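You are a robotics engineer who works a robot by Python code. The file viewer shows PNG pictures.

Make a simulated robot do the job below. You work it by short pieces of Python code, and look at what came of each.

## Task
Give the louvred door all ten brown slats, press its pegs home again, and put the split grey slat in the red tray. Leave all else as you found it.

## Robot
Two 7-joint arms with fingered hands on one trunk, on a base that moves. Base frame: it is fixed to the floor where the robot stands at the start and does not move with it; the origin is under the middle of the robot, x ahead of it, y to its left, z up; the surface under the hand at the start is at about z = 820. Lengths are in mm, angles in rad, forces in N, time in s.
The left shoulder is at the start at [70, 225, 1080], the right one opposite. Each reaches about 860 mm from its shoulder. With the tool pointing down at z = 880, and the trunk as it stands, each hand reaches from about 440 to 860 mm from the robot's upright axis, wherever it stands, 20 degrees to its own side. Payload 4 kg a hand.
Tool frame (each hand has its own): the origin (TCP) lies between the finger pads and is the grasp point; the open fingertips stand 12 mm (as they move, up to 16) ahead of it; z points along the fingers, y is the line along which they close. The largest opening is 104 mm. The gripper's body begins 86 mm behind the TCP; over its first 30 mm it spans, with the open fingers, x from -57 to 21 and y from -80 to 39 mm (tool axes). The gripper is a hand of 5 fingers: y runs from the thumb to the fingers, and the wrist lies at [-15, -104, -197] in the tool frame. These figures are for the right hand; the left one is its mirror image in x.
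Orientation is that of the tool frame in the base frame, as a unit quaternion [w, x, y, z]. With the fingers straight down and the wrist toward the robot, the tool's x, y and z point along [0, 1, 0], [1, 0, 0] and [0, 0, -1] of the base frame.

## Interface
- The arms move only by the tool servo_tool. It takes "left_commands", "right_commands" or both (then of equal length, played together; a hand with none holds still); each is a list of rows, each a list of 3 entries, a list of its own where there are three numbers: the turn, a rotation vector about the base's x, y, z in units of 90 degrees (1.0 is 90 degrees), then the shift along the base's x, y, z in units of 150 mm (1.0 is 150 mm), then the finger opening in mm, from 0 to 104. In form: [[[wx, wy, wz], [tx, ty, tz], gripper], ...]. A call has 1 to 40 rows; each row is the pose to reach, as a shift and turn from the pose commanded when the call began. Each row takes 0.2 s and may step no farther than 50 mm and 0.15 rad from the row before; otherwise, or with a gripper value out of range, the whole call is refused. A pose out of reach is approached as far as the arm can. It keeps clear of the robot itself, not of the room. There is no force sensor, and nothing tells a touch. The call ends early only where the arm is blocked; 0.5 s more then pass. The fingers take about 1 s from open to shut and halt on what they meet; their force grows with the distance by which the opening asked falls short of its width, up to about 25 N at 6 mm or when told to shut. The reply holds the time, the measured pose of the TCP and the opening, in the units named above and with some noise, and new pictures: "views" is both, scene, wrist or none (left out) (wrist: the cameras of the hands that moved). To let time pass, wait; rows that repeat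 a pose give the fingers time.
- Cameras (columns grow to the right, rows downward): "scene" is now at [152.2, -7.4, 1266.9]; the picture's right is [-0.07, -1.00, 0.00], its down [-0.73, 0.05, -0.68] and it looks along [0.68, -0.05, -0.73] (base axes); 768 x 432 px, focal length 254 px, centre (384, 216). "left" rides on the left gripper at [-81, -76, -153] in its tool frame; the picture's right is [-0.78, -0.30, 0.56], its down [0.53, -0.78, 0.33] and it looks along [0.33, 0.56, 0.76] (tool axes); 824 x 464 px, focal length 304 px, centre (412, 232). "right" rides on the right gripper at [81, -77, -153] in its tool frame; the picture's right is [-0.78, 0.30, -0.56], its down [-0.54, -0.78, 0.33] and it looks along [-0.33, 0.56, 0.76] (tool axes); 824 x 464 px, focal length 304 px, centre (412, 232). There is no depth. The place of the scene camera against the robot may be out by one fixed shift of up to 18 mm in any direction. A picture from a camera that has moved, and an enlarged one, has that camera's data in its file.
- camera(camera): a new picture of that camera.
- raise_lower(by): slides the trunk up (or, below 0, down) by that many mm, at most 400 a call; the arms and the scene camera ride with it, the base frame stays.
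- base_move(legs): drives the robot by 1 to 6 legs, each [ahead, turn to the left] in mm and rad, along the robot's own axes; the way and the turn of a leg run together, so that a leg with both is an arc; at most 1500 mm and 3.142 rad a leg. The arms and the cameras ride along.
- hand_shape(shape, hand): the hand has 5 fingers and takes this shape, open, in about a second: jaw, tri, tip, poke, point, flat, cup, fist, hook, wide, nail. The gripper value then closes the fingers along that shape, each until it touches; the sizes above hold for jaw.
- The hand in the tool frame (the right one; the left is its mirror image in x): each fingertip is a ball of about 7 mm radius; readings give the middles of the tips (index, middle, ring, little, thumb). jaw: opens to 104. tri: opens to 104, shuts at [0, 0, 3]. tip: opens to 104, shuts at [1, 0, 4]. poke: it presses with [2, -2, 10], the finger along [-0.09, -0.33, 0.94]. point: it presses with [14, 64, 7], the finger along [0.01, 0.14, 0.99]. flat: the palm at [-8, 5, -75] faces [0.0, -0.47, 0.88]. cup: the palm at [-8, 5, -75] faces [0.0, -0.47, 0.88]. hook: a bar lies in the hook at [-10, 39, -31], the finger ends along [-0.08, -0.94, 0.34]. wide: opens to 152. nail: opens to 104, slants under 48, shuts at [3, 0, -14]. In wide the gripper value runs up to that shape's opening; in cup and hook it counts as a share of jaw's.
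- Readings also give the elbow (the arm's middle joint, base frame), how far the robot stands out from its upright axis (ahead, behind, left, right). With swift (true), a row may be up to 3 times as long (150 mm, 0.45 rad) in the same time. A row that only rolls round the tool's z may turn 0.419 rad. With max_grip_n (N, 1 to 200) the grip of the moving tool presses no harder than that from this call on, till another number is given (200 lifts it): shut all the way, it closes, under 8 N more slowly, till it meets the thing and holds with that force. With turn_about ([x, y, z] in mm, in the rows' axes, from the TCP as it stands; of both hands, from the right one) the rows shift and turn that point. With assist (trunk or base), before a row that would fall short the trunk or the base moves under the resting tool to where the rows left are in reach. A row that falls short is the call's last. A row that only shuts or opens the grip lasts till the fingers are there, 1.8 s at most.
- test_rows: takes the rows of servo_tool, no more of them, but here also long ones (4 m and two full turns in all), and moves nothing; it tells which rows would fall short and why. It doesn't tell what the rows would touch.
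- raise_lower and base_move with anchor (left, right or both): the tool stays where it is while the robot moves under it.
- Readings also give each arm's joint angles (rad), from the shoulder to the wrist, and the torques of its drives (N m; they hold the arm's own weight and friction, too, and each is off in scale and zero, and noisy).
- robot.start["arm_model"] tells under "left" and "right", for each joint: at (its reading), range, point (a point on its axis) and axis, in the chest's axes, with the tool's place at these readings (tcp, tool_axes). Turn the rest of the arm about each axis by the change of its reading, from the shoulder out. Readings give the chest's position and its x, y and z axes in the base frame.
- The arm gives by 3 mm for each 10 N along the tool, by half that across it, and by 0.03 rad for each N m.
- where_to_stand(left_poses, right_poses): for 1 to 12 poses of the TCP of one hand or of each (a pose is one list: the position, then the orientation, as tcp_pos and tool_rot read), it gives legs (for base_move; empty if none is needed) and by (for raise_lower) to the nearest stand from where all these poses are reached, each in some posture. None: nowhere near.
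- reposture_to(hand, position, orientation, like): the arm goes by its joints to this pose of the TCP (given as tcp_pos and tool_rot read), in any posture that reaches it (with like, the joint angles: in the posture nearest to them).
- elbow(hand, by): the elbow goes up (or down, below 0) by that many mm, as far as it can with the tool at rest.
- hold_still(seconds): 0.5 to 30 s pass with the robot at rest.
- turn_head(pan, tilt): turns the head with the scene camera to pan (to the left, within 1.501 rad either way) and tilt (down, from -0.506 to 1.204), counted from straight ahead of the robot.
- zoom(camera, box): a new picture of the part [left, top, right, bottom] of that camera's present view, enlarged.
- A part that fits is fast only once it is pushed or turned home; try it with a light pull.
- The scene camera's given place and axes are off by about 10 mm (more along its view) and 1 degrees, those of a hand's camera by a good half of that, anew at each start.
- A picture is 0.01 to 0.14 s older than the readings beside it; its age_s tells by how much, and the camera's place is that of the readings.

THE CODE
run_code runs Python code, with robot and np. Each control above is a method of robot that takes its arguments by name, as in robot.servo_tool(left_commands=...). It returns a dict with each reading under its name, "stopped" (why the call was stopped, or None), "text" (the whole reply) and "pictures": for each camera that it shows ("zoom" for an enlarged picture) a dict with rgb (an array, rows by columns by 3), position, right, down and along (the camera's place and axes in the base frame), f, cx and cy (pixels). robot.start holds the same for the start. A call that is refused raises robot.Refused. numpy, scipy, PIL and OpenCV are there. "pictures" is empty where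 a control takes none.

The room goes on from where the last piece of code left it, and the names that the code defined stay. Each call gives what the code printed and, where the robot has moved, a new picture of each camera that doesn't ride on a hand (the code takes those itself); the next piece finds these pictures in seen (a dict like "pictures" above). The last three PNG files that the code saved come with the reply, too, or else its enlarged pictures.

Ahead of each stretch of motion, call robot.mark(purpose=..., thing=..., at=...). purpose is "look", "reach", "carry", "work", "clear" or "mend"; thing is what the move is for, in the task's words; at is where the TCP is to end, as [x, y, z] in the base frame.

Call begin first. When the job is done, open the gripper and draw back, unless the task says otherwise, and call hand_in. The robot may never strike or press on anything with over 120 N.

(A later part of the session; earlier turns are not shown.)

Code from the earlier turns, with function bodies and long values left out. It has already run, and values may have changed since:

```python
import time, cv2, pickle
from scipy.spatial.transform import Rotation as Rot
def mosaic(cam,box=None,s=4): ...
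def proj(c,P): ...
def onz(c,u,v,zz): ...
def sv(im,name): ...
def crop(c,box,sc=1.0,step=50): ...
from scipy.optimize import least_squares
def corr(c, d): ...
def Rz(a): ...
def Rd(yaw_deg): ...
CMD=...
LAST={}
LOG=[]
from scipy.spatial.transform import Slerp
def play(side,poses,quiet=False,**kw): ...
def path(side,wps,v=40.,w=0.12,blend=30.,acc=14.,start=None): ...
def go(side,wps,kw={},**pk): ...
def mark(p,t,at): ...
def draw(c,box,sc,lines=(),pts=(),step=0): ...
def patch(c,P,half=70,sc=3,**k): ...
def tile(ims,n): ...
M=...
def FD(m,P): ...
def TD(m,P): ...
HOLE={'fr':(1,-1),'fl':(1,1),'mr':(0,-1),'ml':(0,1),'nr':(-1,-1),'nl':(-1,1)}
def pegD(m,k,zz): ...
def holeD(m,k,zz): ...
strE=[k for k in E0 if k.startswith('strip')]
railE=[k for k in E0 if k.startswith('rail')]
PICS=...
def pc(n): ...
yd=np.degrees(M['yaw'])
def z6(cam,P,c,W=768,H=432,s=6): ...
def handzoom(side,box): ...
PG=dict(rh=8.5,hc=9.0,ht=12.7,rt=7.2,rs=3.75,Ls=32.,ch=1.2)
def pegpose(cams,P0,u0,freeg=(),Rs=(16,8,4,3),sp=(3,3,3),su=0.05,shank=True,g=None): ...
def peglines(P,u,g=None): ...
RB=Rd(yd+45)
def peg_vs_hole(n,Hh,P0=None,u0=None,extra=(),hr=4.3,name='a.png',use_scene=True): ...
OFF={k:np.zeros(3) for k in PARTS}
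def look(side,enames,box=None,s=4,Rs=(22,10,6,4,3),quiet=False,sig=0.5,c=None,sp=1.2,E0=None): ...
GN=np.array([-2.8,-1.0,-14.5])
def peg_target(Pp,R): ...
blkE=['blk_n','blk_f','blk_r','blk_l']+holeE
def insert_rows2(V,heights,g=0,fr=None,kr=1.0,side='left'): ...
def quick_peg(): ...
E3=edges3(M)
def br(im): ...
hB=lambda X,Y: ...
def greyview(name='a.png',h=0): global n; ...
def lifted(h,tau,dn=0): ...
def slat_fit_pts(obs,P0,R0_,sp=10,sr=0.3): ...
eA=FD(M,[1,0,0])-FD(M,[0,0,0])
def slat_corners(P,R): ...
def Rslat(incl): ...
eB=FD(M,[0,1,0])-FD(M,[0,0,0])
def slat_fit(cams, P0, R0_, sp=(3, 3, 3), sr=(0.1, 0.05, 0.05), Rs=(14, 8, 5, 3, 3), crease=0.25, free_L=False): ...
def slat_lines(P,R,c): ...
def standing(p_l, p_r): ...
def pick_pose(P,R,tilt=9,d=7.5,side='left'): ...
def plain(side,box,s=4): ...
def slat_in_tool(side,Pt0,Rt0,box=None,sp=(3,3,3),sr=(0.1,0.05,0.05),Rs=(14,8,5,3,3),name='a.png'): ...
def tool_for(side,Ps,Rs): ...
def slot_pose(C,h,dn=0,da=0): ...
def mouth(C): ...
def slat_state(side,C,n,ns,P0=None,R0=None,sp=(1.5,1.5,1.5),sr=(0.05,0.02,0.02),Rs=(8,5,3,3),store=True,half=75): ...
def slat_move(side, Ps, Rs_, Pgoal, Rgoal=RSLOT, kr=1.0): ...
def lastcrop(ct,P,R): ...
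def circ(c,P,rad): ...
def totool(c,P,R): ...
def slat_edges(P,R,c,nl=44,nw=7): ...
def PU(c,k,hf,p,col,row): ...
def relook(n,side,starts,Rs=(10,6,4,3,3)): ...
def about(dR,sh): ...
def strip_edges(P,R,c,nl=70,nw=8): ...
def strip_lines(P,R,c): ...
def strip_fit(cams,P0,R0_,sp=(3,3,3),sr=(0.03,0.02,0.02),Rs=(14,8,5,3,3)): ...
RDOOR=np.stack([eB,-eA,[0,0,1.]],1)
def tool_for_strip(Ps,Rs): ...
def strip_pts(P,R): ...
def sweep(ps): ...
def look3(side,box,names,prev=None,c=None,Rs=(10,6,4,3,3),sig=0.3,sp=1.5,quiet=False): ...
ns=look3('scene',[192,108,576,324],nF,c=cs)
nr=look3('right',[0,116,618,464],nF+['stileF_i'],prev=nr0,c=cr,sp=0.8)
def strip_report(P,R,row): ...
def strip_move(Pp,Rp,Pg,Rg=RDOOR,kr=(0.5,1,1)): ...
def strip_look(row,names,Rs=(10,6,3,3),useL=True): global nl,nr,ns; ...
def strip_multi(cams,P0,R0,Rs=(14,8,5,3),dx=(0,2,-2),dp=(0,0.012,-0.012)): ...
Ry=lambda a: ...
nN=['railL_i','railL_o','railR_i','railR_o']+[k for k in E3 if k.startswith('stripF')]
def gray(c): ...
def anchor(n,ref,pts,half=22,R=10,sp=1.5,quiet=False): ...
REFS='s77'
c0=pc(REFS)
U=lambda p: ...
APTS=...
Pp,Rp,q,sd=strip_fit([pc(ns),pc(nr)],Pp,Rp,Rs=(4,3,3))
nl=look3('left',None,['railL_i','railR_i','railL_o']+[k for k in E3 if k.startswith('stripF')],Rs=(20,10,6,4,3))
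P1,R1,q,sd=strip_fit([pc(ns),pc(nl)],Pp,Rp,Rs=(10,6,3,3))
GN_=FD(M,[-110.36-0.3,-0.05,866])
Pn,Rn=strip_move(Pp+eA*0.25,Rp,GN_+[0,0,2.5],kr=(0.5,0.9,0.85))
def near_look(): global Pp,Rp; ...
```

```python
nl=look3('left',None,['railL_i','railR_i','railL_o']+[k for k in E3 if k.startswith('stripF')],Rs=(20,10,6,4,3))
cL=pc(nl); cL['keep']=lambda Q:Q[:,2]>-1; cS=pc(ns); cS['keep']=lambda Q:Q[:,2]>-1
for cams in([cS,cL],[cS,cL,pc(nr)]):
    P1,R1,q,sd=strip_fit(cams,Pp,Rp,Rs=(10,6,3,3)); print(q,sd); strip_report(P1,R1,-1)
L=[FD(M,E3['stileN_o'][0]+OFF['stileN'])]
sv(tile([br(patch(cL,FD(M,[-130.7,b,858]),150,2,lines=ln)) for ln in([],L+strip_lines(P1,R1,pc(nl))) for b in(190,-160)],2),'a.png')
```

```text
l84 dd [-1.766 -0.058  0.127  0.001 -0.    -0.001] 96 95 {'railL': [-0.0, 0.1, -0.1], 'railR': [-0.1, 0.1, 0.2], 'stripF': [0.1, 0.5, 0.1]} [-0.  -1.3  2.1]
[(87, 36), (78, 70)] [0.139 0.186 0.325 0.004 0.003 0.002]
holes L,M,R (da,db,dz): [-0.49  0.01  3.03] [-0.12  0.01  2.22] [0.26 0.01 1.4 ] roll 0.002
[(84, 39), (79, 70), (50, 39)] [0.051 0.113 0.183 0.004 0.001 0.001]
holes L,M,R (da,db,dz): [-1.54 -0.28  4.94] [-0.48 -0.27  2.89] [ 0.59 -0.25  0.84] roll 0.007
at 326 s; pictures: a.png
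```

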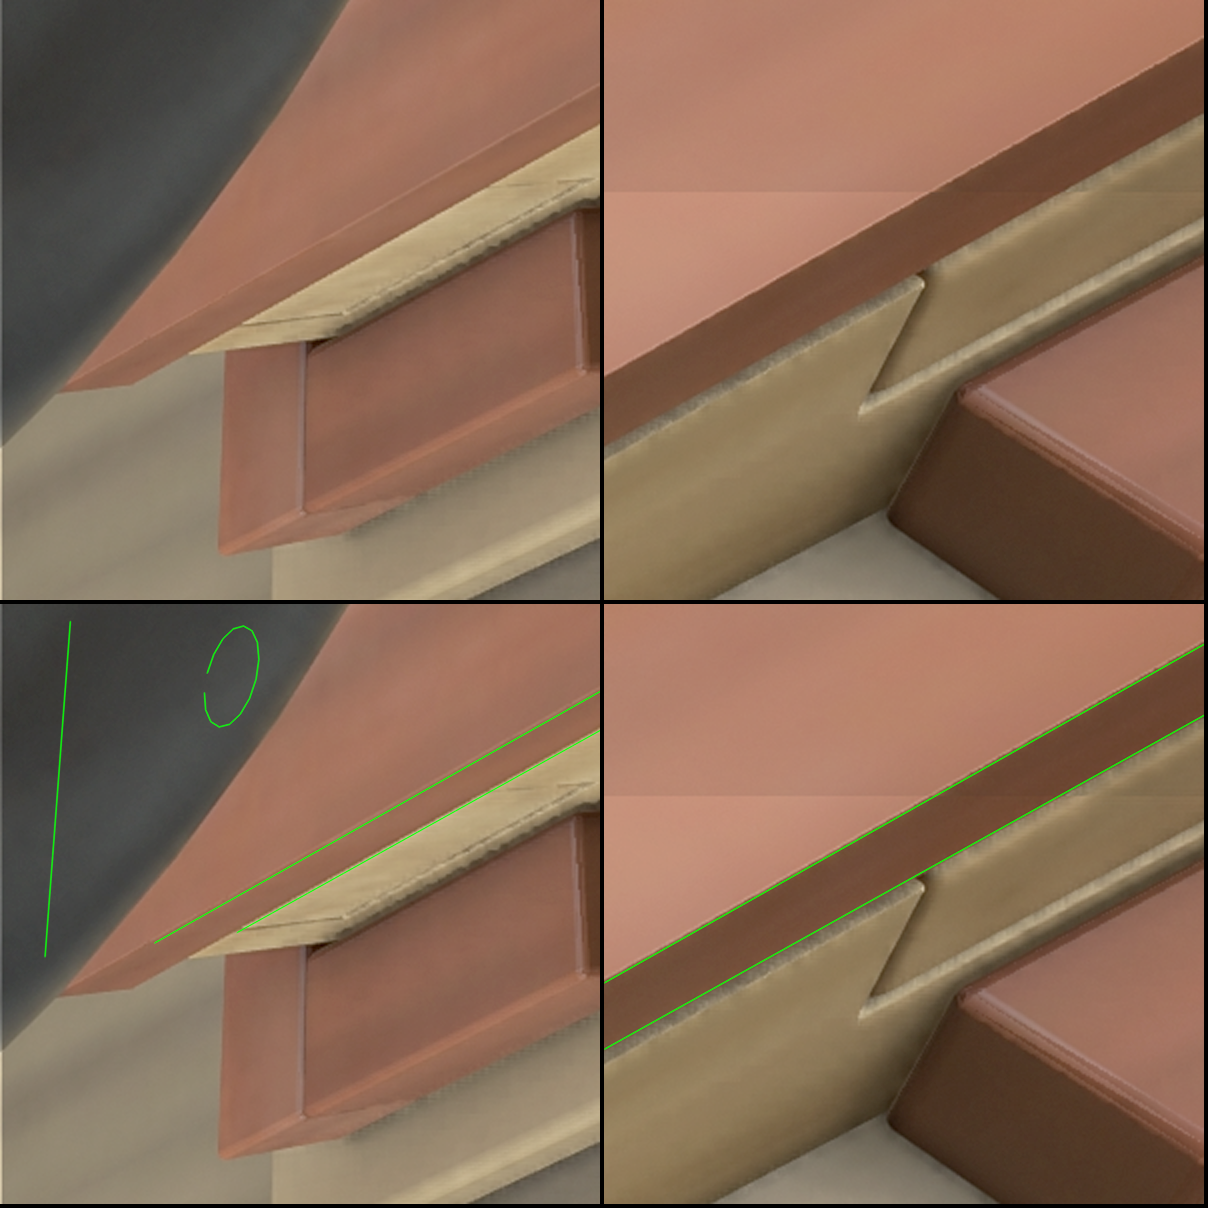

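```python
CM0=[CMD['left'][0].copy(),CMD['left'][1].copy()]
Pa_,Ra_=strip_move(Pp+eA*0.1,Rp,GN_+[0,0,1.8],kr=(0.5,0.8,0.9))
ps=[(Pa_,Ra_,0),(Pa_+[0,0,-1.4],Ra_,0),(Pa_+[0,0,-2.8],Ra_,0),(Pa_+[0,0,-2.8],Ra_,0)]
r=play('left',ps)
near_look()
cS=pc(ns); P1,R1,q,sd=strip_fit([cS],GN_+[0,0,-0.1],RDOOR,sp=(2,2,0.05),sr=(0.001,0.0005,0.02),Rs=(6,3,3)); print(q); strip_report(P1,R1,-1)
```

```text
t=326.7 left [459.4  66.8 865.3] err [-0.5  0.6  1.7] [ 0.007 -0.001 -0.003] gap 34.7 tq [11.76, 0.12, 4.57, -0.51] margin 0.25 j4 
r86 dd [ 0.159 -0.02  -0.19   0.     0.     0.   ] 113 101 {'railL': [0.0, 0.1, -0.1], 'railR': [-0.2, 0.0, 0.2], 'stripF': [0.1, 0.6, 0.1]} [ 2.7  0.  -0.4]
[(151, 143), (51, 42)]
holes L,M,R (da,db,dz): [ 0.69 -0.45  0.22] [ 0.17 -0.45 -0.01] [-0.35 -0.45 -0.23] roll -0.002
anchored on 13 of 13 change [-0.043  0.019 -0.025  0.     0.    -0.   ] rms px 0.08
[(83, 75), (51, 42)]
holes L,M,R (da,db,dz): [ 0.86 -0.44  0.38] [ 0.27 -0.44  0.09] [-0.33 -0.44 -0.2 ] roll -0.002
[(83, 78)]
holes L,M,R (da,db,dz): [-0.03 -0.36  1.46] [-0.28 -0.36  0.81] [-0.54 -0.36  0.16] roll -0.003
[(151, 144)]
holes L,M,R (da,db,dz): [ 0.87 -0.34 -0.1 ] [ 0.26 -0.34 -0.09] [-0.35 -0.34 -0.09] roll -0.000
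at 327 s; pictures: scene, a.png
```

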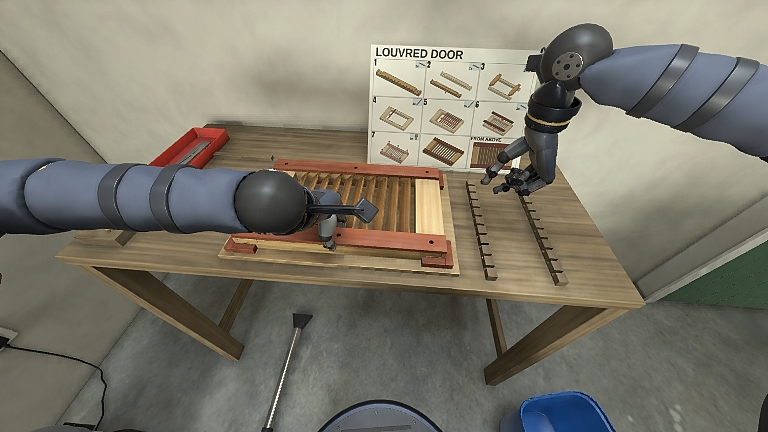

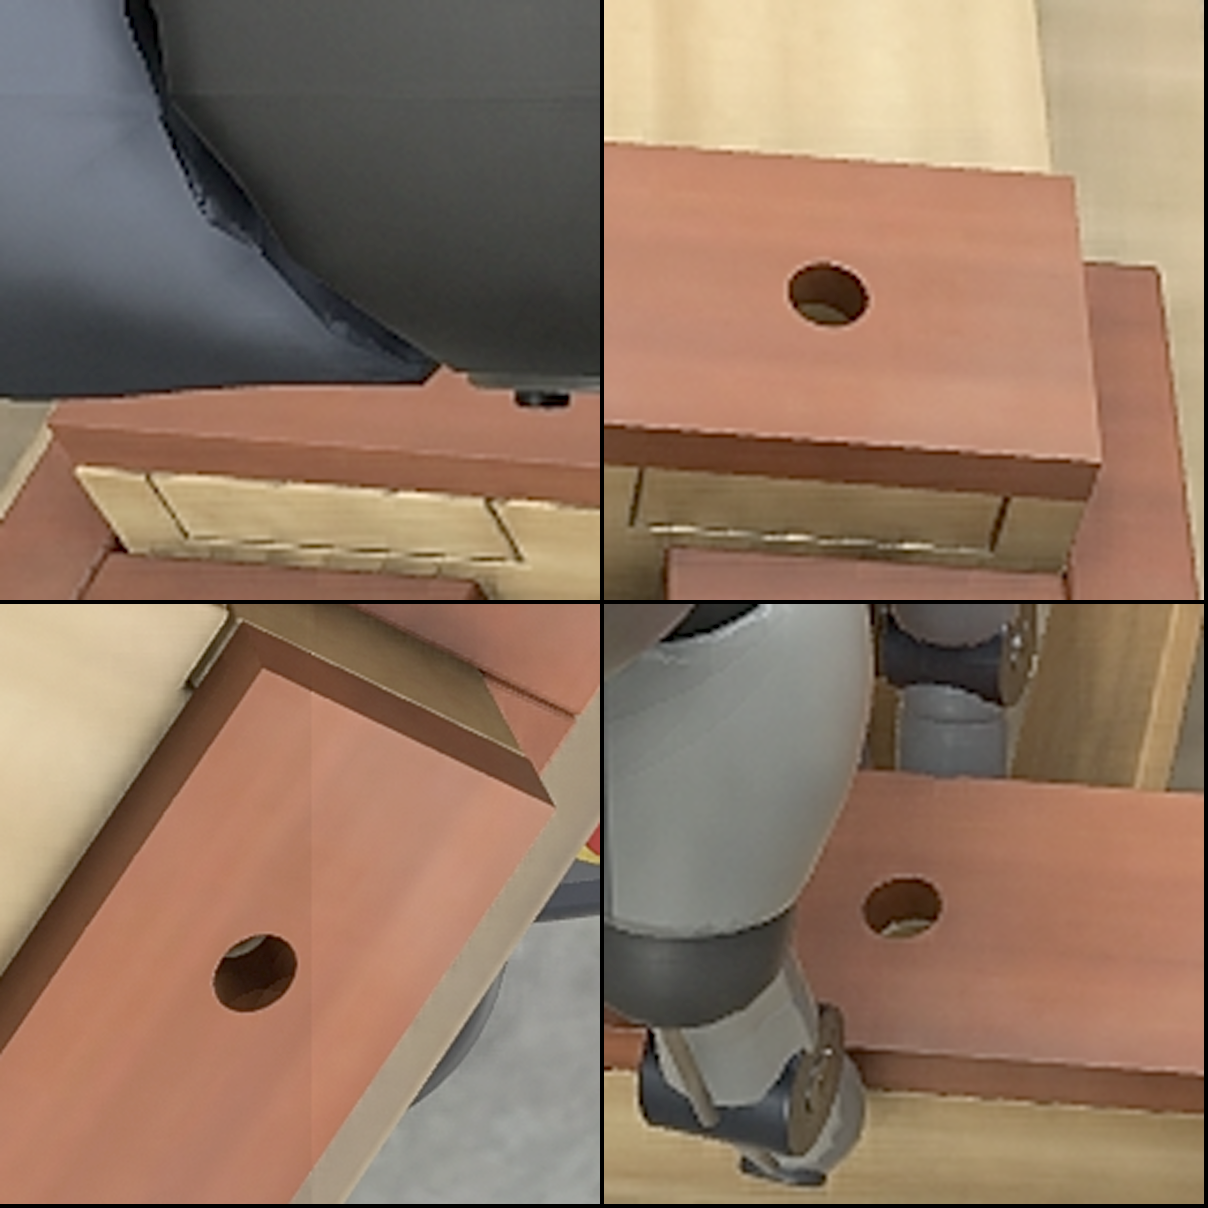

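```python
P,R,_=CMD['left']; mark('clear','near cover strip',P+[0,0,2])
r=play('left',[(P,R,38),(P+[0,0,0.7],R,46),(P+[0,0,2.5],R,54)])
CM0=[CMD['left'][0].copy(),CMD['left'][1].copy()]
near_look()
cS=pc(ns); P1,R1,q,sd=strip_fit([cS],GN_+[0,0,-0.1],RDOOR,sp=(2,2,0.05),sr=(0.001,0.0005,0.02),Rs=(6,3,3)); print(q); strip_report(P1,R1,-1)
NEARSTRIP=(P1.copy(),R1.copy())
print(GN,PG)
```

```text
t=328.2 left [459.6  67.  865.6] err [-0.3  0.8 -0.5] [ 0.007  0.002 -0.003] gap 53.4 tq [12.96, 0.24, 6.03, -0.47] margin 0.25 j4 
r88 dd [ 0.02   0.062 -0.123  0.    -0.     0.   ] 113 101 {'railL': [0.0, 0.1, -0.1], 'railR': [-0.2, -0.0, 0.2], 'stripF': [0.1, 0.6, 0.0]} [ 2.7  0.  -0.2]
[(150, 144), (51, 44)]
holes L,M,R (da,db,dz): [ 0.73 -0.47  0.28] [ 0.19 -0.47  0.08] [-0.36 -0.47 -0.13] roll -0.002
anchored on 13 of 13 change [-0.025  0.33  -0.04   0.001 -0.    -0.   ] rms px 0.07
[(83, 79), (51, 46)]
holes L,M,R (da,db,dz): [ 0.84 -0.44  0.31] [ 0.23 -0.44  0.08] [-0.39 -0.44 -0.16] roll -0.002
[(83, 78)]
holes L,M,R (da,db,dz): [ 0.15 -0.33  1.05] [-0.22 -0.33  0.64] [-0.59 -0.33  0.22] roll -0.001
[(150, 145)]
holes L,M,R (da,db,dz): [ 0.84 -0.32 -0.1 ] [ 0.24 -0.32 -0.1 ] [-0.36 -0.32 -0.09] roll -0.000
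[ -2.8  -1.  -14.5] {'rh': 8.95, 'hc': 9.0, 'ht': 12.0, 'rt': 7.3, 'rs': 3.8, 'Ls': 30.4, 'ch': 3.7, 'rtip': 1.5}
at 328 s; pictures: scene, a.png
```

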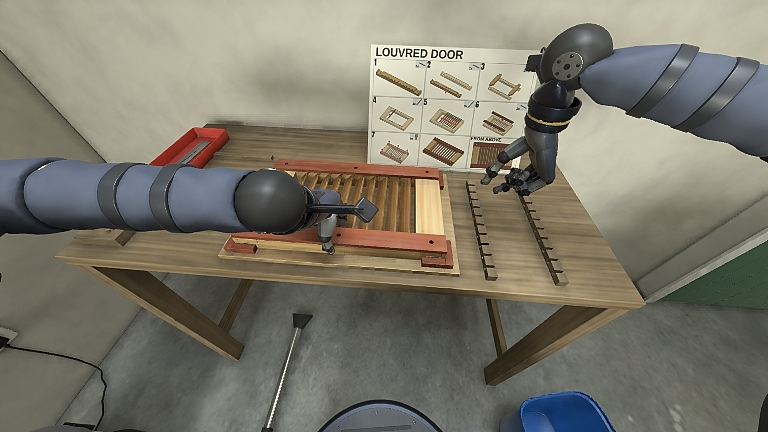

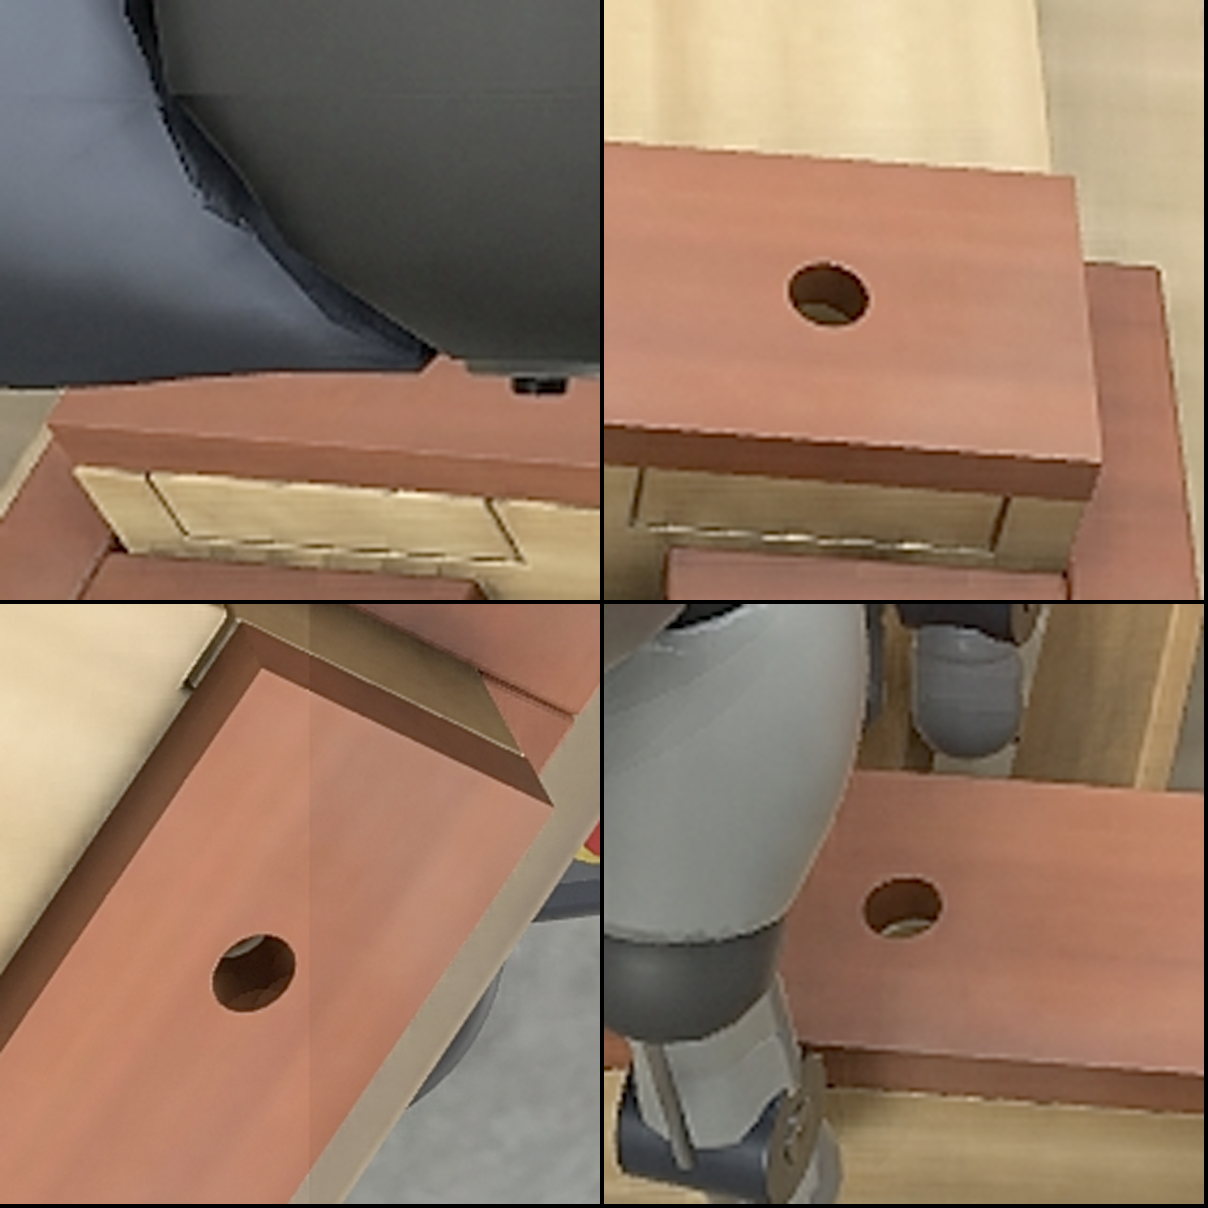

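```python
def circ(P,r):
    t=np.linspace(0,2*np.pi,40); return np.asarray(P)+r*np.stack([np.cos(t),np.sin(t),0*t],1)
print(HOLE,RB.T,blkE,railE)
OFF['stripN']=np.array([-0.1,-0.35,-0.1])
Pk0=FD(M,holeD(M,'nl',851)); Tq=peg_target(Pk0,RB); print(Pk0,Tq)
P,R,_=CMD['left']
wps=[(P+[0,6,40],Rz(0.05)@R,54),(Tq+[0,-40,72],Rz(-0.08)@RB,54),(Tq+[0,0,56],RB,54,20)]
mark('reach','peg',Tq)
r=go('left',wps,v=44,w=0.135,blend=30,acc=10)
r=robot.hand_shape(shape='nail',hand='left'); LAST.update(r); CMD['left'][2]=104
r=go('left',[(Tq+[0,0,36],RB,30),(Tq+[0,0,20],RB,27,10)],v=12,w=0.1,blend=5,acc=6); print(r['left_fingertips'])
cl=mosaic('left',[206,116,618,464],4); sv(br(crop(cl,[900,500,2400,1700],0.8,0)),'a.png')
```

```text
{'fr': (1, -1), 'fl': (1, 1), 'mr': (0, -1), 'ml': (0, 1), 'nr': (-1, -1), 'nl': (-1, 1)} [[-0.599  0.801  0.   ]
 [ 0.801  0.599  0.   ]
 [ 0.     0.    -1.   ]] ['blk_n', 'blk_f', 'blk_r', 'blk_l', 'hole_fr', 'hole_fl', 'hole_mr', 'hole_ml', 'hole_nr', 'hole_nl'] ['railL_i', 'railL_o', 'railR_i', 'railR_o']
[523.434 575.948 851.   ] [522.556 578.789 846.   ]
t=332.2 left [522.8 578.2 903.4] err [ 0.2 -0.6  1.4] [-0.002  0.005 -0.005] gap 54.0 tq [8.49, -0.36, 6.87, 0.2] margin 0.80 j6 
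t=334.7 left [523.4 578.6 866.7] err [ 0.8 -0.2  0.7] [ 0.     0.004 -0.005] gap 32.9 tq [8.51, 0.93, 6.9, -0.29] margin 0.89 j6 
[[-1.5, 22.2, -13.2], [8.5, -4.1, -48.4], [25.5, -6.9, -55.1], [36.2, -8.0, -62.8], [-1.7, -24.3, -14.6]]
at 335 s; pictures: scene, a.png
```

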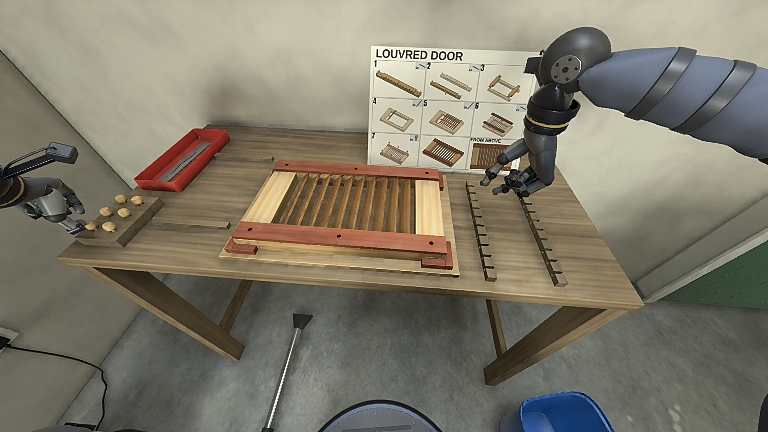

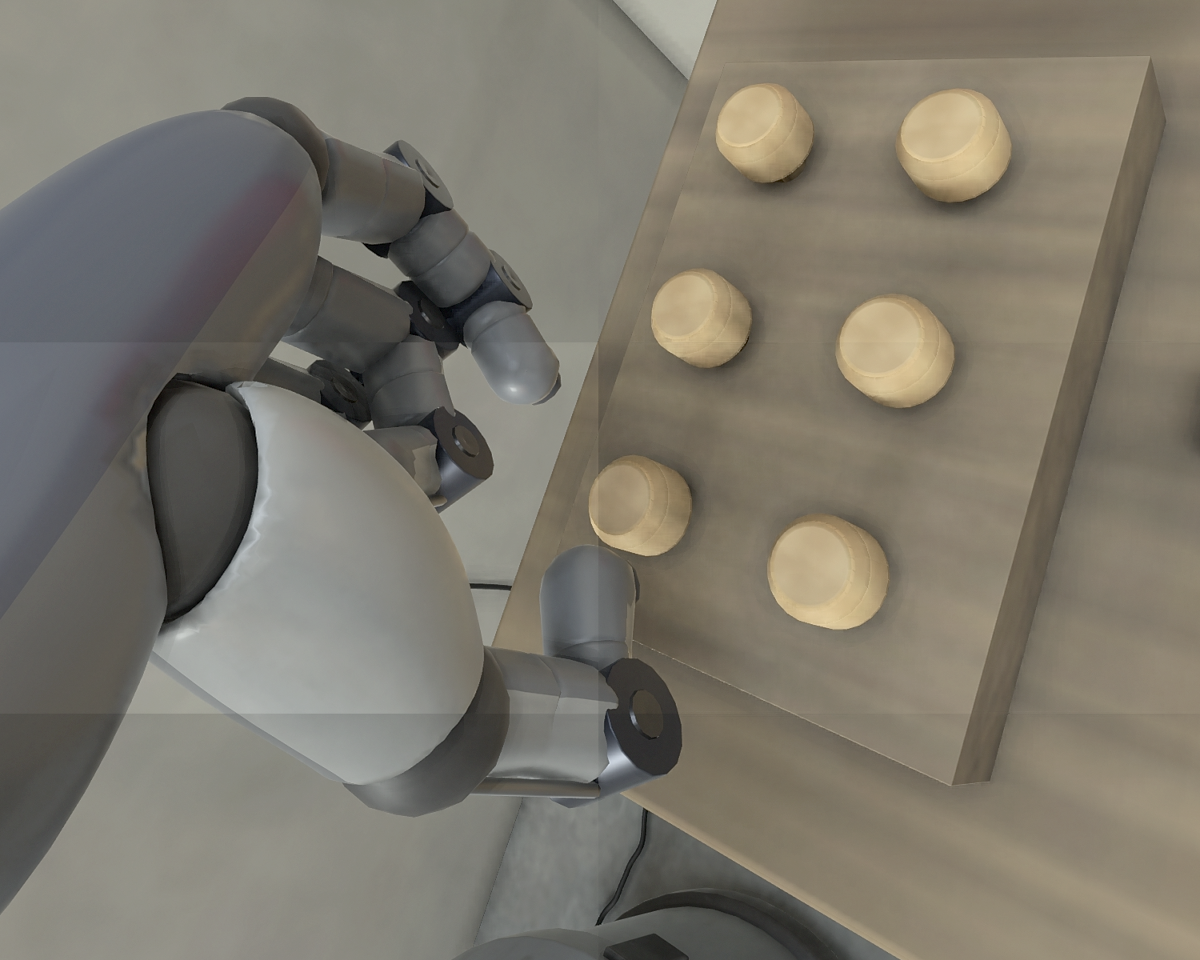

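```python
def see_block(k,Rs=(14,8,5,3)):
    n=look('left',['blk_n','blk_f','blk_r'],[206,116,618,464]); c=pc(n)
    P0=FD(M,holeD(M,k,851)); Pp,u,_,q=pegpose([c],P0,[0,0,1],sp=(0.6,0.6,1.5),su=0.02,shank=False,Rs=Rs)
    Pt,Rt=PICS[n]['tool']; print('peg',k,TD(M,Pp)-holeD(M,k,0),u,q,'in tool',Rt.T@(Pp-Pt))
    sv(br(patch(c,Pp,260,1.6,lines=peglines(Pp,u))),'a.png')
    return n,Pp,u
n,Pp,u=see_block('nl')
c=pc(n)
for k in HOLE:
    P_,u_,_,q=pegpose([c],FD(M,holeD(M,k,851)),[0,0,1],sp=(0.4,0.4,1.5),su=0.02,shank=False,Rs=(14,8,5,3)); print(k,TD(M,P_)-holeD(M,k,0),u_,q)
```

```text
l89 d-md [-0.278 -0.867  0.578  0.001 -0.     0.   ] n 44 inl 43 {}
   tool [523.963 578.155 866.918] -cmd [ 1.407 -0.634  0.918] [ 0.003  0.002 -0.008]
Traceback (most recent call last):
  File "code164", line 4, in see_block
    P0=FD(M,holeD(M,k,851)); Pp,u,_,q=pegpose([c],P0,[0,0,1],sp=(0.6,0.6,1.5),su=0.02,shank=False,Rs=Rs)
                                      ~~~~~~~^^^^^^^^^^^^^^^^^^^^^^^^^^^^^^^^^^^^^^^^^^^^^^^^^^^^^^^^^^^
  File "code42", line 34, in pegpose
    S,hulls=pegsil(c,P,R,gg,shank); q=np.array([s[4] for s in S]); t=np.array([s[5] for s in S]); nn=np.stack([-t[:,1],t[:,0]],1)
            ~~~~~~^^^^^^^^^^^^^^^^
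  File "code42", line 14, in pegsil
    uv=proj(c,ringpts(rings)@R.T+P); h=cv2.convexHull(uv.astype(np.float32),returnPoints=False)[:,0]; hulls.append(uv[h].astype(np.float32))
              ~~~~~~~^^^^^^^
  File "code42", line 9, in ringpts
    def ringpts(rings,n=48): return np.concatenate([circ([0,0,h],r,n+1)[:-1] for h,r in rings])
                                                    ~~~~^^^^^^^^^^^^^^^
TypeError: circ() takes 2 positional arguments but 3 were given
at 335 s; pictures: 1701_zoom.png, 1702_zoom.png, 1703_zoom.png
```

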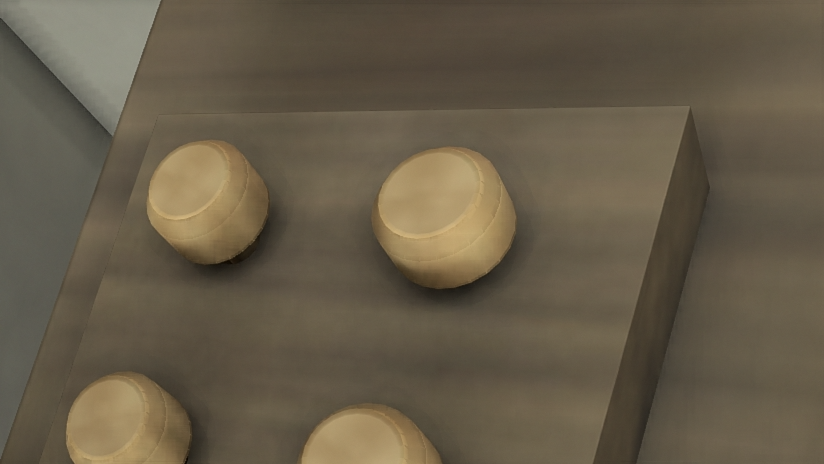

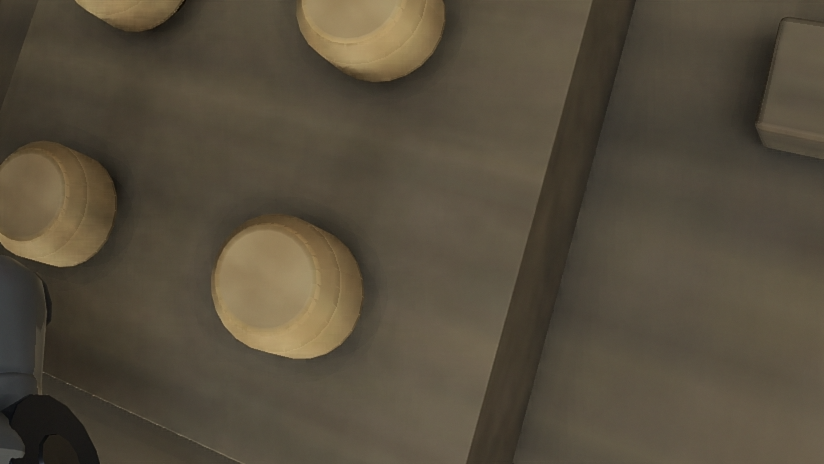

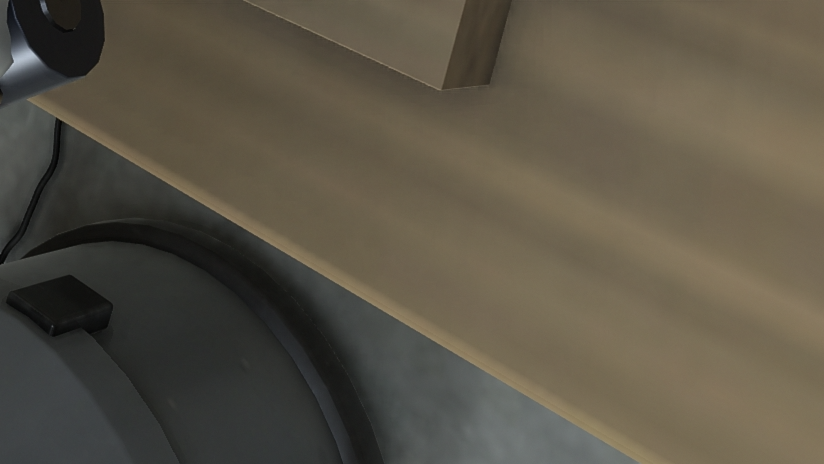

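```python
def circ(P,r,n=40):
    t=np.linspace(0,2*np.pi,n); return np.asarray(P,float)+r*np.stack([np.cos(t),np.sin(t),0*t],1)
n,Pp,u=see_block('nl')
c=pc(n)
for k in HOLE:
    P_,u_,_,q=pegpose([c],FD(M,holeD(M,k,851)),[0,0,1],sp=(0.4,0.4,1.5),su=0.02,shank=False,Rs=(14,8,5,3)); print(k,TD(M,P_)-holeD(M,k,0),u_,q)
```

```text
l90 d-md [-0.279 -0.867  0.58   0.001 -0.     0.   ] n 44 inl 43 {}
   tool [523.965 578.155 866.916] -cmd [ 1.408 -0.634  0.916] [ 0.003  0.002 -0.008]
peg nl [  0.627  -0.675 850.14 ] [ 0.001 -0.006  1.   ] (62, 0.8548387096774194) in tool [-2.445 -1.765 16.767]
Traceback (most recent call last):
  File "code165", line 4, in <module>
    n,Pp,u=see_block('nl')
           ~~~~~~~~~^^^^^^
  File "code164", line 6, in see_block
    sv(br(patch(c,Pp,260,1.6,lines=peglines(Pp,u))),'a.png')
                                   ~~~~~~~~^^^^^^
  File "code42", line 50, in peglines
    R=Raxis(u); return [circ(np.asarray(P)+R@[0,0,h],r,R=R) for rg in pegrings(g or PG) for h,r in rg]
                        ~~~~^^^^^^^^^^^^^^^^^^^^^^^^^^^^^^^
TypeError: circ() got an unexpected keyword argument 'R'. Did you mean 'r'?
at 335 s; pictures: 1708_zoom.png, 1709_zoom.png, 1710_zoom.png
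```

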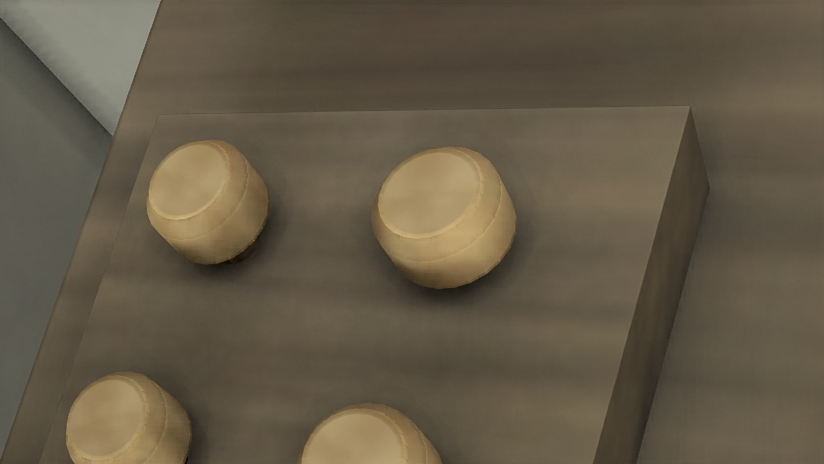

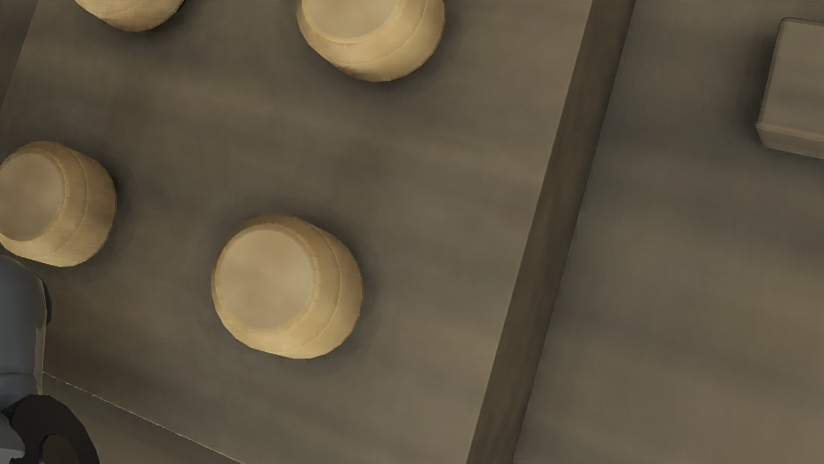

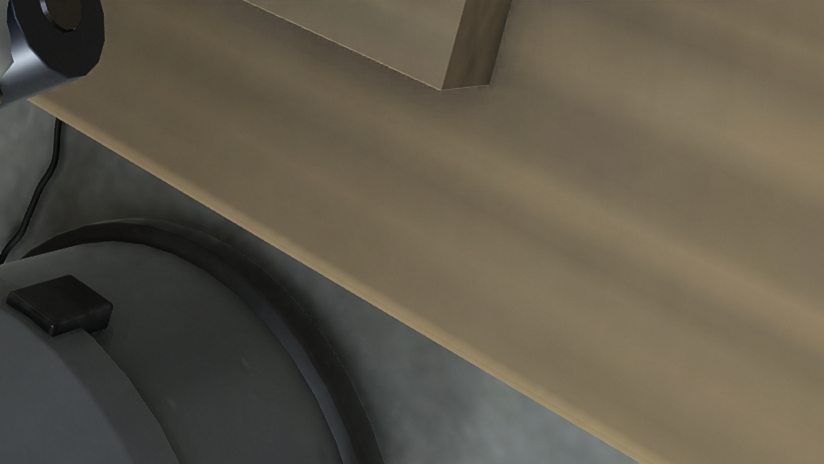

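```python
def circ(P,r,n=40,R=np.eye(3)):
    t=np.linspace(0,2*np.pi,n); return np.asarray(P,float)+r*np.stack([np.cos(t),np.sin(t),0*t],1)@R.T
n,Pp,u=see_block('nl')
c=pc(n)
for k in HOLE:
    P_,u_,_,q=pegpose([c],FD(M,holeD(M,k,851)),[0,0,1],sp=(0.4,0.4,1.5),su=0.02,shank=False,Rs=(14,8,5,3)); print(k,TD(M,P_)-holeD(M,k,0),u_,q)
for s,P_,R_,r_ in LOG:
    if r_.get('left_shape')=='nail' and r_['left_finger_gap']<24 and s!='right': print(r_['time'],r_['left_finger_gap'],r_['left_fingertips'][0],r_['left_fingertips'][4],np.round(TD(M,np.array(r_['left_tcp_pos']))))
```

```text
l91 d-md [-0.28  -0.867  0.577  0.001 -0.     0.   ] n 44 inl 43 {}
   tool [523.963 578.153 866.919] -cmd [ 1.406 -0.635  0.919] [ 0.003  0.002 -0.008]
peg nl [  0.625  -0.679 850.148] [ 0.001 -0.006  1.   ] (62, 0.8548387096774194) in tool [-2.447 -1.767 16.762]
fr [ -0.343  -0.024 849.542] [-0.011 -0.007  1.   ] (62, 0.8225806451612904)
fl [  0.603  -0.466 849.801] [ 0.002 -0.011  1.   ] (64, 0.859375)
mr [  0.133  -0.592 849.52 ] [-0.004 -0.003  1.   ] (60, 0.8)
ml [ -0.347  -0.008 849.637] [-0.006 -0.006  1.   ] (62, 0.9032258064516129)
nr [  0.461  -0.696 850.087] [0.001 0.    1.   ] (57, 0.8596491228070176)
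nl [  0.611  -0.478 849.843] [ 0.003 -0.006  1.   ] (62, 0.8709677419354839)
33.2 13.6 [-3.1, 10.6, -13.6] [-1.2, -17.3, -15.2] [-107.  184.  860.]
34.3 9.8 [-2.5, 11.5, -13.3] [-2.4, -15.9, -14.7] [-106.  184.  864.]
38.3 10.2 [-2.9, 11.1, -13.4] [-3.1, -16.1, -13.8] [-106.  183.  863.]
40.0 8.2 [-2.8, 11.6, -12.2] [-3.1, -16.1, -13.8] [-107.  183.  870.]
42.9 9.4 [-3.0, 10.9, -13.2] [-1.4, -15.3, -13.5] [-107.  184.  912.]
54.9 10.4 [-4.3, 10.6, -13.6] [-2.4, -15.4, -14.0] [-40. 484. 879.]
65.7 10.3 [-3.8, 10.6, -12.2] [-3.3, -15.6, -14.5] [-44. 486. 854.]
68.7 10.5 [-3.7, 10.5, -13.7] [-2.8, -14.8, -14.3] [-43. 485. 846.]
77.6 12.1 [-4.0, 12.0, -14.2] [-3.8, -16.3, -14.9] [-108.    1.  862.]
79.8 8.3 [-4.3, 11.9, -12.4] [-3.2, -16.2, -14.0] [-108.    2.  911.]
84.2 9.2 [-3.8, 11.2, -13.4] [-3.2, -16.2, -14.0] [-42. 525. 875.]
85.9 9.3 [-3.8, 11.2, -13.4] [-2.3, -16.1, -14.0] [-44. 525. 849.]
95.0 12.5 [-2.6, 13.2, -14.2] [-2.0, -14.8, -14.5] [-110. -179.  862.]
96.5 6.6 [-3.2, 11.1, -12.2] [-1.9, -14.6, -13.5] [-109. -178.  877.]
98.8 7.5 [-3.2, 11.1, -12.2] [-3.1, -15.6, -14.5] [-109. -181.  914.]
104.1 7.2 [-3.5, 9.9, -13.3] [-3.7, -13.5, -14.8] [-82. 486. 876.]
105.7 7.2 [-3.5, 9.9, -13.3] [-3.7, -13.5, -14.8] [-85. 488. 861.]
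106.5 7.3 [-3.5, 9.9, -13.3] [-3.7, -13.5, -14.8] [-86. 488. 854.]
115.8 11.5 [-3.0, 11.8, -14.4] [-3.5, -14.2, -14.7] [ 113. -179.  861.]
118.1 7.1 [-3.3, 10.8, -12.1] [-2.6, -15.3, -12.8] [ 114. -182.  916.]
123.6 6.8 [-2.4, 10.6, -11.4] [-2.7, -15.6, -13.7] [-84. 528. 885.]
125.2 6.9 [-2.4, 10.6, -11.4] [-1.0, -15.7, -14.4] [-84. 526. 856.]
134.0 10.8 [-2.0, 11.7, -13.0] [-1.1, -15.9, -14.5] [112.   2. 861.]
136.8 9.1 [-2.4, 11.5, -12.9] [-2.9, -15.4, -13.9] [113.   1. 915.]
141.4 9.1 [-2.4, 11.5, -12.9] [-2.4, -14.6, -15.0] [-124.  486.  885.]
143.1 9.1 [-2.4, 11.5, -12.9] [-2.2, -14.8, -14.5] [-127.  488.  853.]
151.3 13.3 [-2.9, 10.7, -14.5] [-2.2, -16.4, -15.0] [113. 182. 861.]
153.8 7.9 [-3.0, 11.2, -11.9] [-2.8, -14.6, -15.7] [115. 182. 914.]
158.2 8.1 [-2.4, 11.4, -12.9] [-2.3, -15.0, -14.7] [-125.  528.  883.]
159.9 9.4 [-2.4, 11.4, -12.9] [-1.0, -15.3, -15.7] [-122.  526.  848.]
at 335 s; pictures: a.png
```

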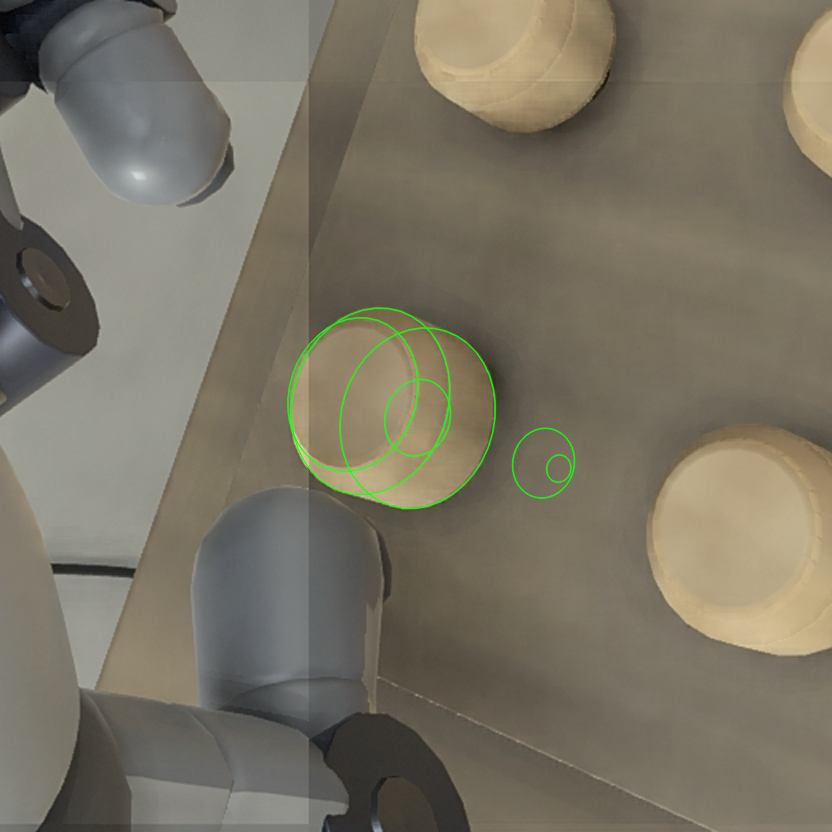

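```python
def pick_from_block(n,Pp,grip=12,zt=-3.5):
    Pt,Rt=PICS[n]['tool']; P,R,_=CMD['left']; Pp=Pp.copy()
    dz=Pp[2]-849.8; c=pc(n); v=(Pp-c['position']); Pp=Pp-v/v[2]*dz*0.7
    Tq=P+Rt@(Rt.T@(Pp-Pt)-np.array([-2.7,-1.3,zt])); z0=P[2]-Tq[2]; print('shift',Tq-P)
    mark('reach','peg',Tq)
    ps=[(Tq+[0,0,z0*f],R,27) for f in(0.72,0.35,0.08,0)]+[(Tq,R,0)]*4
    r=play('left',ps,max_grip_n=grip); f=np.array(r['left_fingertips']); print('tips',f[0],f[4])
    return Tq
Tq=pick_from_block(n,Pp)
HFL=FD(M,pegD(M,'FL',866)+OFF['stripF'])
mark('carry','peg',HFL+[0,0,-3])
r=play('left',[(Tq+[0,0,h],RB,0) for h in(3,9,17,26,34,38)])
Pk,uk=quick_peg()
sv(br(handzoom('left',[330,215,536,331])),'a.png')
```

```text
shift [ -0.543   0.148 -20.505]
t=337.3 left [522.9 577.7 845.5] err [ 0.9 -1.2  0. ] [-0.001  0.003 -0.005] gap 11.4 tq [8.68, 1.91, 6.93, -0.11] margin 0.90 j4 
tips [ -4.6  12.2 -13.1] [ -2.8 -14.1 -14.5]
t=338.8 left [521.2 579.7 885.1] err [-0.8  0.8  1.6] [-0.001  0.003 -0.005] gap 11.4 tq [8.7, 0.47, 6.89, -0.25] margin 0.85 j6 
in tool (array([-3.377, -0.981, -5.671]), array([-0.003,  0.048, -0.999]), (64, 0.9375))
at 339 s; pictures: scene, a.png
```

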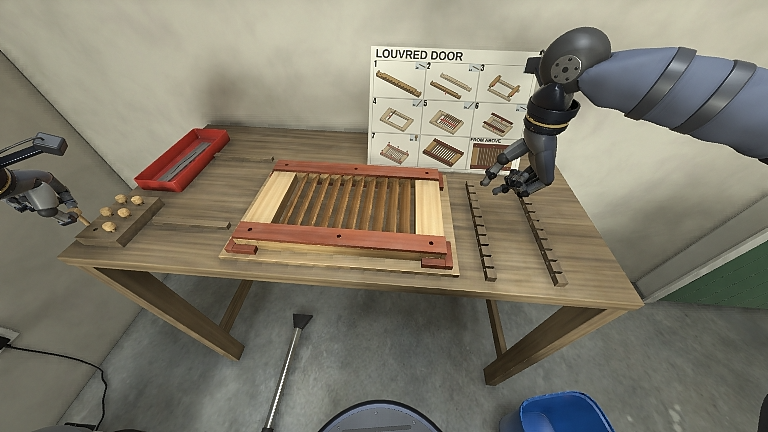

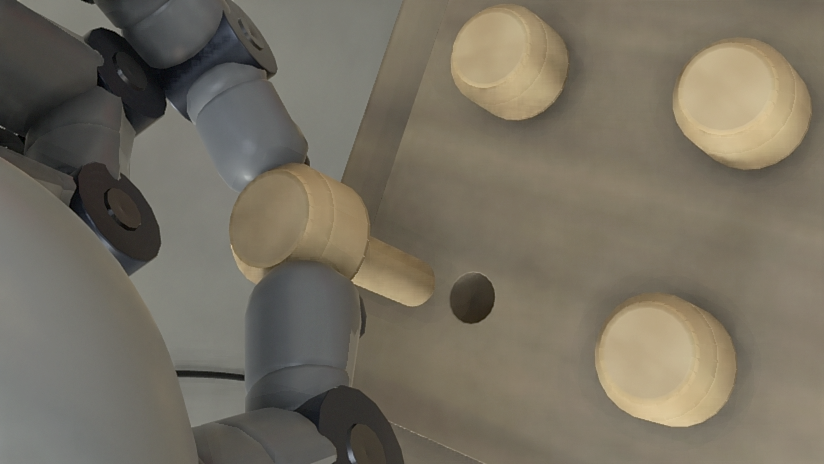

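```python
YAW=dict(FL=yd-20,FM=yd-28,FR=yd-58,NL=yd-10,NM=yd-20,NR=yd-20)
def upright(R0,uk):
    u=R0@uk; ax=np.cross(u,[0,0,1.]); return Rot.from_rotvec(ax).as_matrix()@R0
def holeW(k): return FD(M,pegD(M,k,866)+OFF['stripF' if k[0]=='F' else 'stripN'])
def carry_peg(k,Pk,uk,h=9,zc=918):
    Hh=holeW(k); Rh=upright(Rd(YAW[k]),uk); Ph=Hh+[0,0,h]-Rh@(Pk-uk*PG['Ls'])
    P,R,_=CMD['left']; sl=Slerp([0,1],Rot.from_matrix([R,Rh])); d=Ph-P; d[2]=0; d/=np.linalg.norm(d)
    m1=P+d*12; m1[2]=zc; m2=Ph-d*14; m2[2]=max(zc,Ph[2]+14)
    mark('carry','peg',Ph-[0,0,h+30])
    return go('left',[(m1,sl(0.04).as_matrix(),0),(m2,sl(0.97).as_matrix(),0),(Ph,Rh,0,12)],v=42,w=0.13,blend=25,acc=9)
def see_hole(k,Pk,uk,**kw):
    n=look('left',strE+railE,[206,0,824,464],E0=E3); return n,peg_vs_hole(n,FD(M,pegD(M,k,866)+PICS[n]['off'].get('stripF' if k[0]=='F' else 'stripN',0)),Pk,uk,hr=4.4,**kw)
r=carry_peg('FL',Pk,uk)
n,V=see_hole('FL',Pk,uk)
```

```text
t=342.6 left [706.9 206.3 901.8] err [ 0.5 -2.4  1.8] [0.004 0.002 0.001] gap 11.0 tq [17.27, 0.67, 6.31, 0.58] margin 1.02 j6 
l92 d-md [-0.441  0.32   0.45  -0.001  0.     0.001] n 86 inl 86 {'railL': [-0.0, 0.0, -0.0], 'railR': [-0.2, 0.1, 0.1], 'stripF': [0.0, 0.5, 0.2], 'stripN': [-0.1, -0.4, -0.1]}
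   tool [707.369 207.629 900.425] -cmd [ 0.927 -1.073  0.453] [ 0.004 -0.    -0.002]
tip-hole [ 1.253 -2.494  8.942] axis [-0.001  0.011  1.   ] in tool [-3.783 -0.749 -5.151] [ 0.01   0.041 -0.999] (165, 0.7333333333333333) hole r 4.44 q 1.00 ('scene q 1.00', array([-0.155, -0.195,  0.   ]))
at 343 s; pictures: scene, a.png
```

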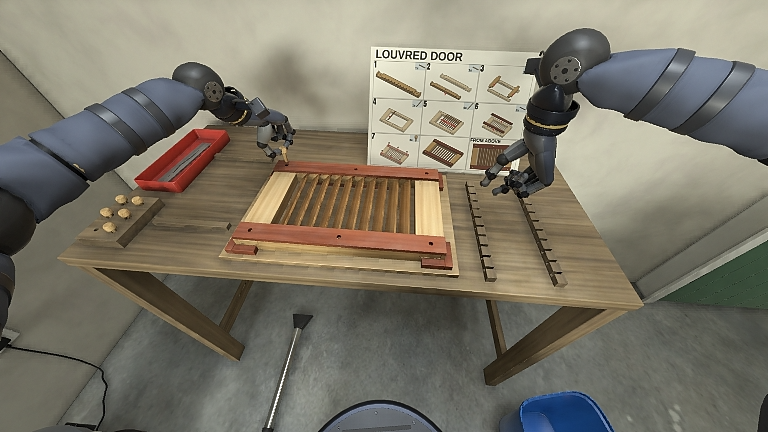

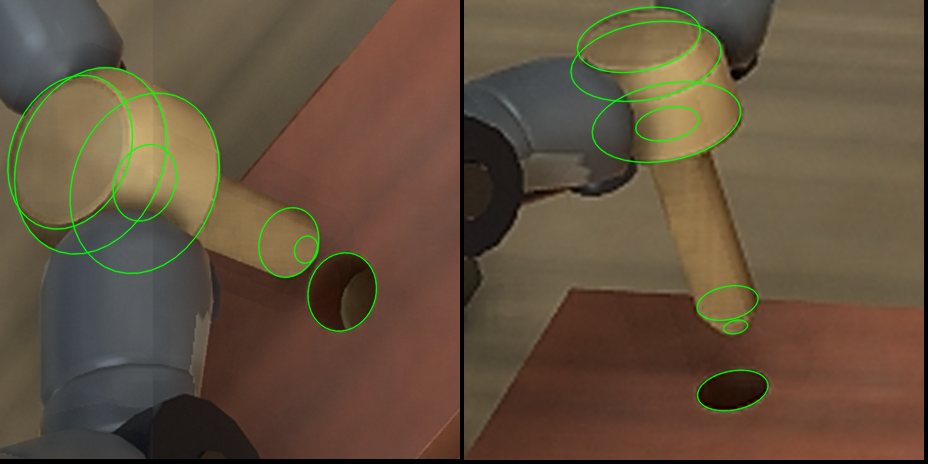

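```python
def peg_depth(k,h0,span=(0,3,-3,6),name='a.png',scene=True):
    n=look('left',strE+railE,[206,0,824,464],E0=E3,quiet=True); c=pc(n); Pt,Rt=PICS[n]['tool']; off=PICS[n]['off'].get('stripF' if k[0]=='F' else 'stripN',np.zeros(3))
    Hh=FD(M,pegD(M,k,866)+off); cams=[c]
    if scene:
        m=look('scene',strE+railE,[192,108,576,324],E0=E3,quiet=True); cams.append(z6('scene',Hh+[0,0,10],pc(m)))
    best=None
    for dh in span:
        o=pegpose(cams,Hh+[0,0,h0+dh],[0,0,1],sp=(0.6,0.6,3),su=0.01,shank=False,Rs=(9,5,3)); sc=o[3][0]*o[3][1]
        if best is None or sc>best[0]: best=(sc,o)
    Pp,u,_,q=best[1]
    print('peg-hole',Pp-Hh,u,q,'in tool',Rt.T@(Pp-Pt),'tool-cmd',Pt-CMD['left'][0],'strip',off)
    ims=[]
    for ln in([],peglines(Pp,u)[:3]):
        for cc in cams:
            ppm=cc['f']/((Hh-cc['position'])@cc['along']); half=26*ppm; ims.append(br(patch(cc,Pp+[0,0,3],half,260/half,lines=ln)))
    sv(tile(ims,len(cams)),name); return n,Pp,Hh
V['H']=V['H']+eA*0.1-eB*0.3
mark('work','peg into its hole',V['H']-[0,0,5])
ps=insert_rows2(V,[5.5,2,-1.5,-5,-9,-13,-16.5,-19],fr=[0.7,1.0])
r=play('left',ps)
n,Pp,Hh=peg_depth('FL',11.4)
```

```text
t=344.6 left [705.5 208.7 874.6] err [ 0.2 -1.9  2.5] [-0.    -0.001 -0.008] gap 11.1 tq [15.29, 0.25, 5.42, 0.08] margin 1.06 j6 
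peg-hole [-0.071  0.775 13.676] [0.002 0.004 1.   ] (74, 0.6891891891891891) in tool [-3.865 -0.754 -5.352] tool-cmd [ 1.214 -0.649  2.423] strip [0.161 0.416 0.11 ]
at 345 s; pictures: scene, a.png
```

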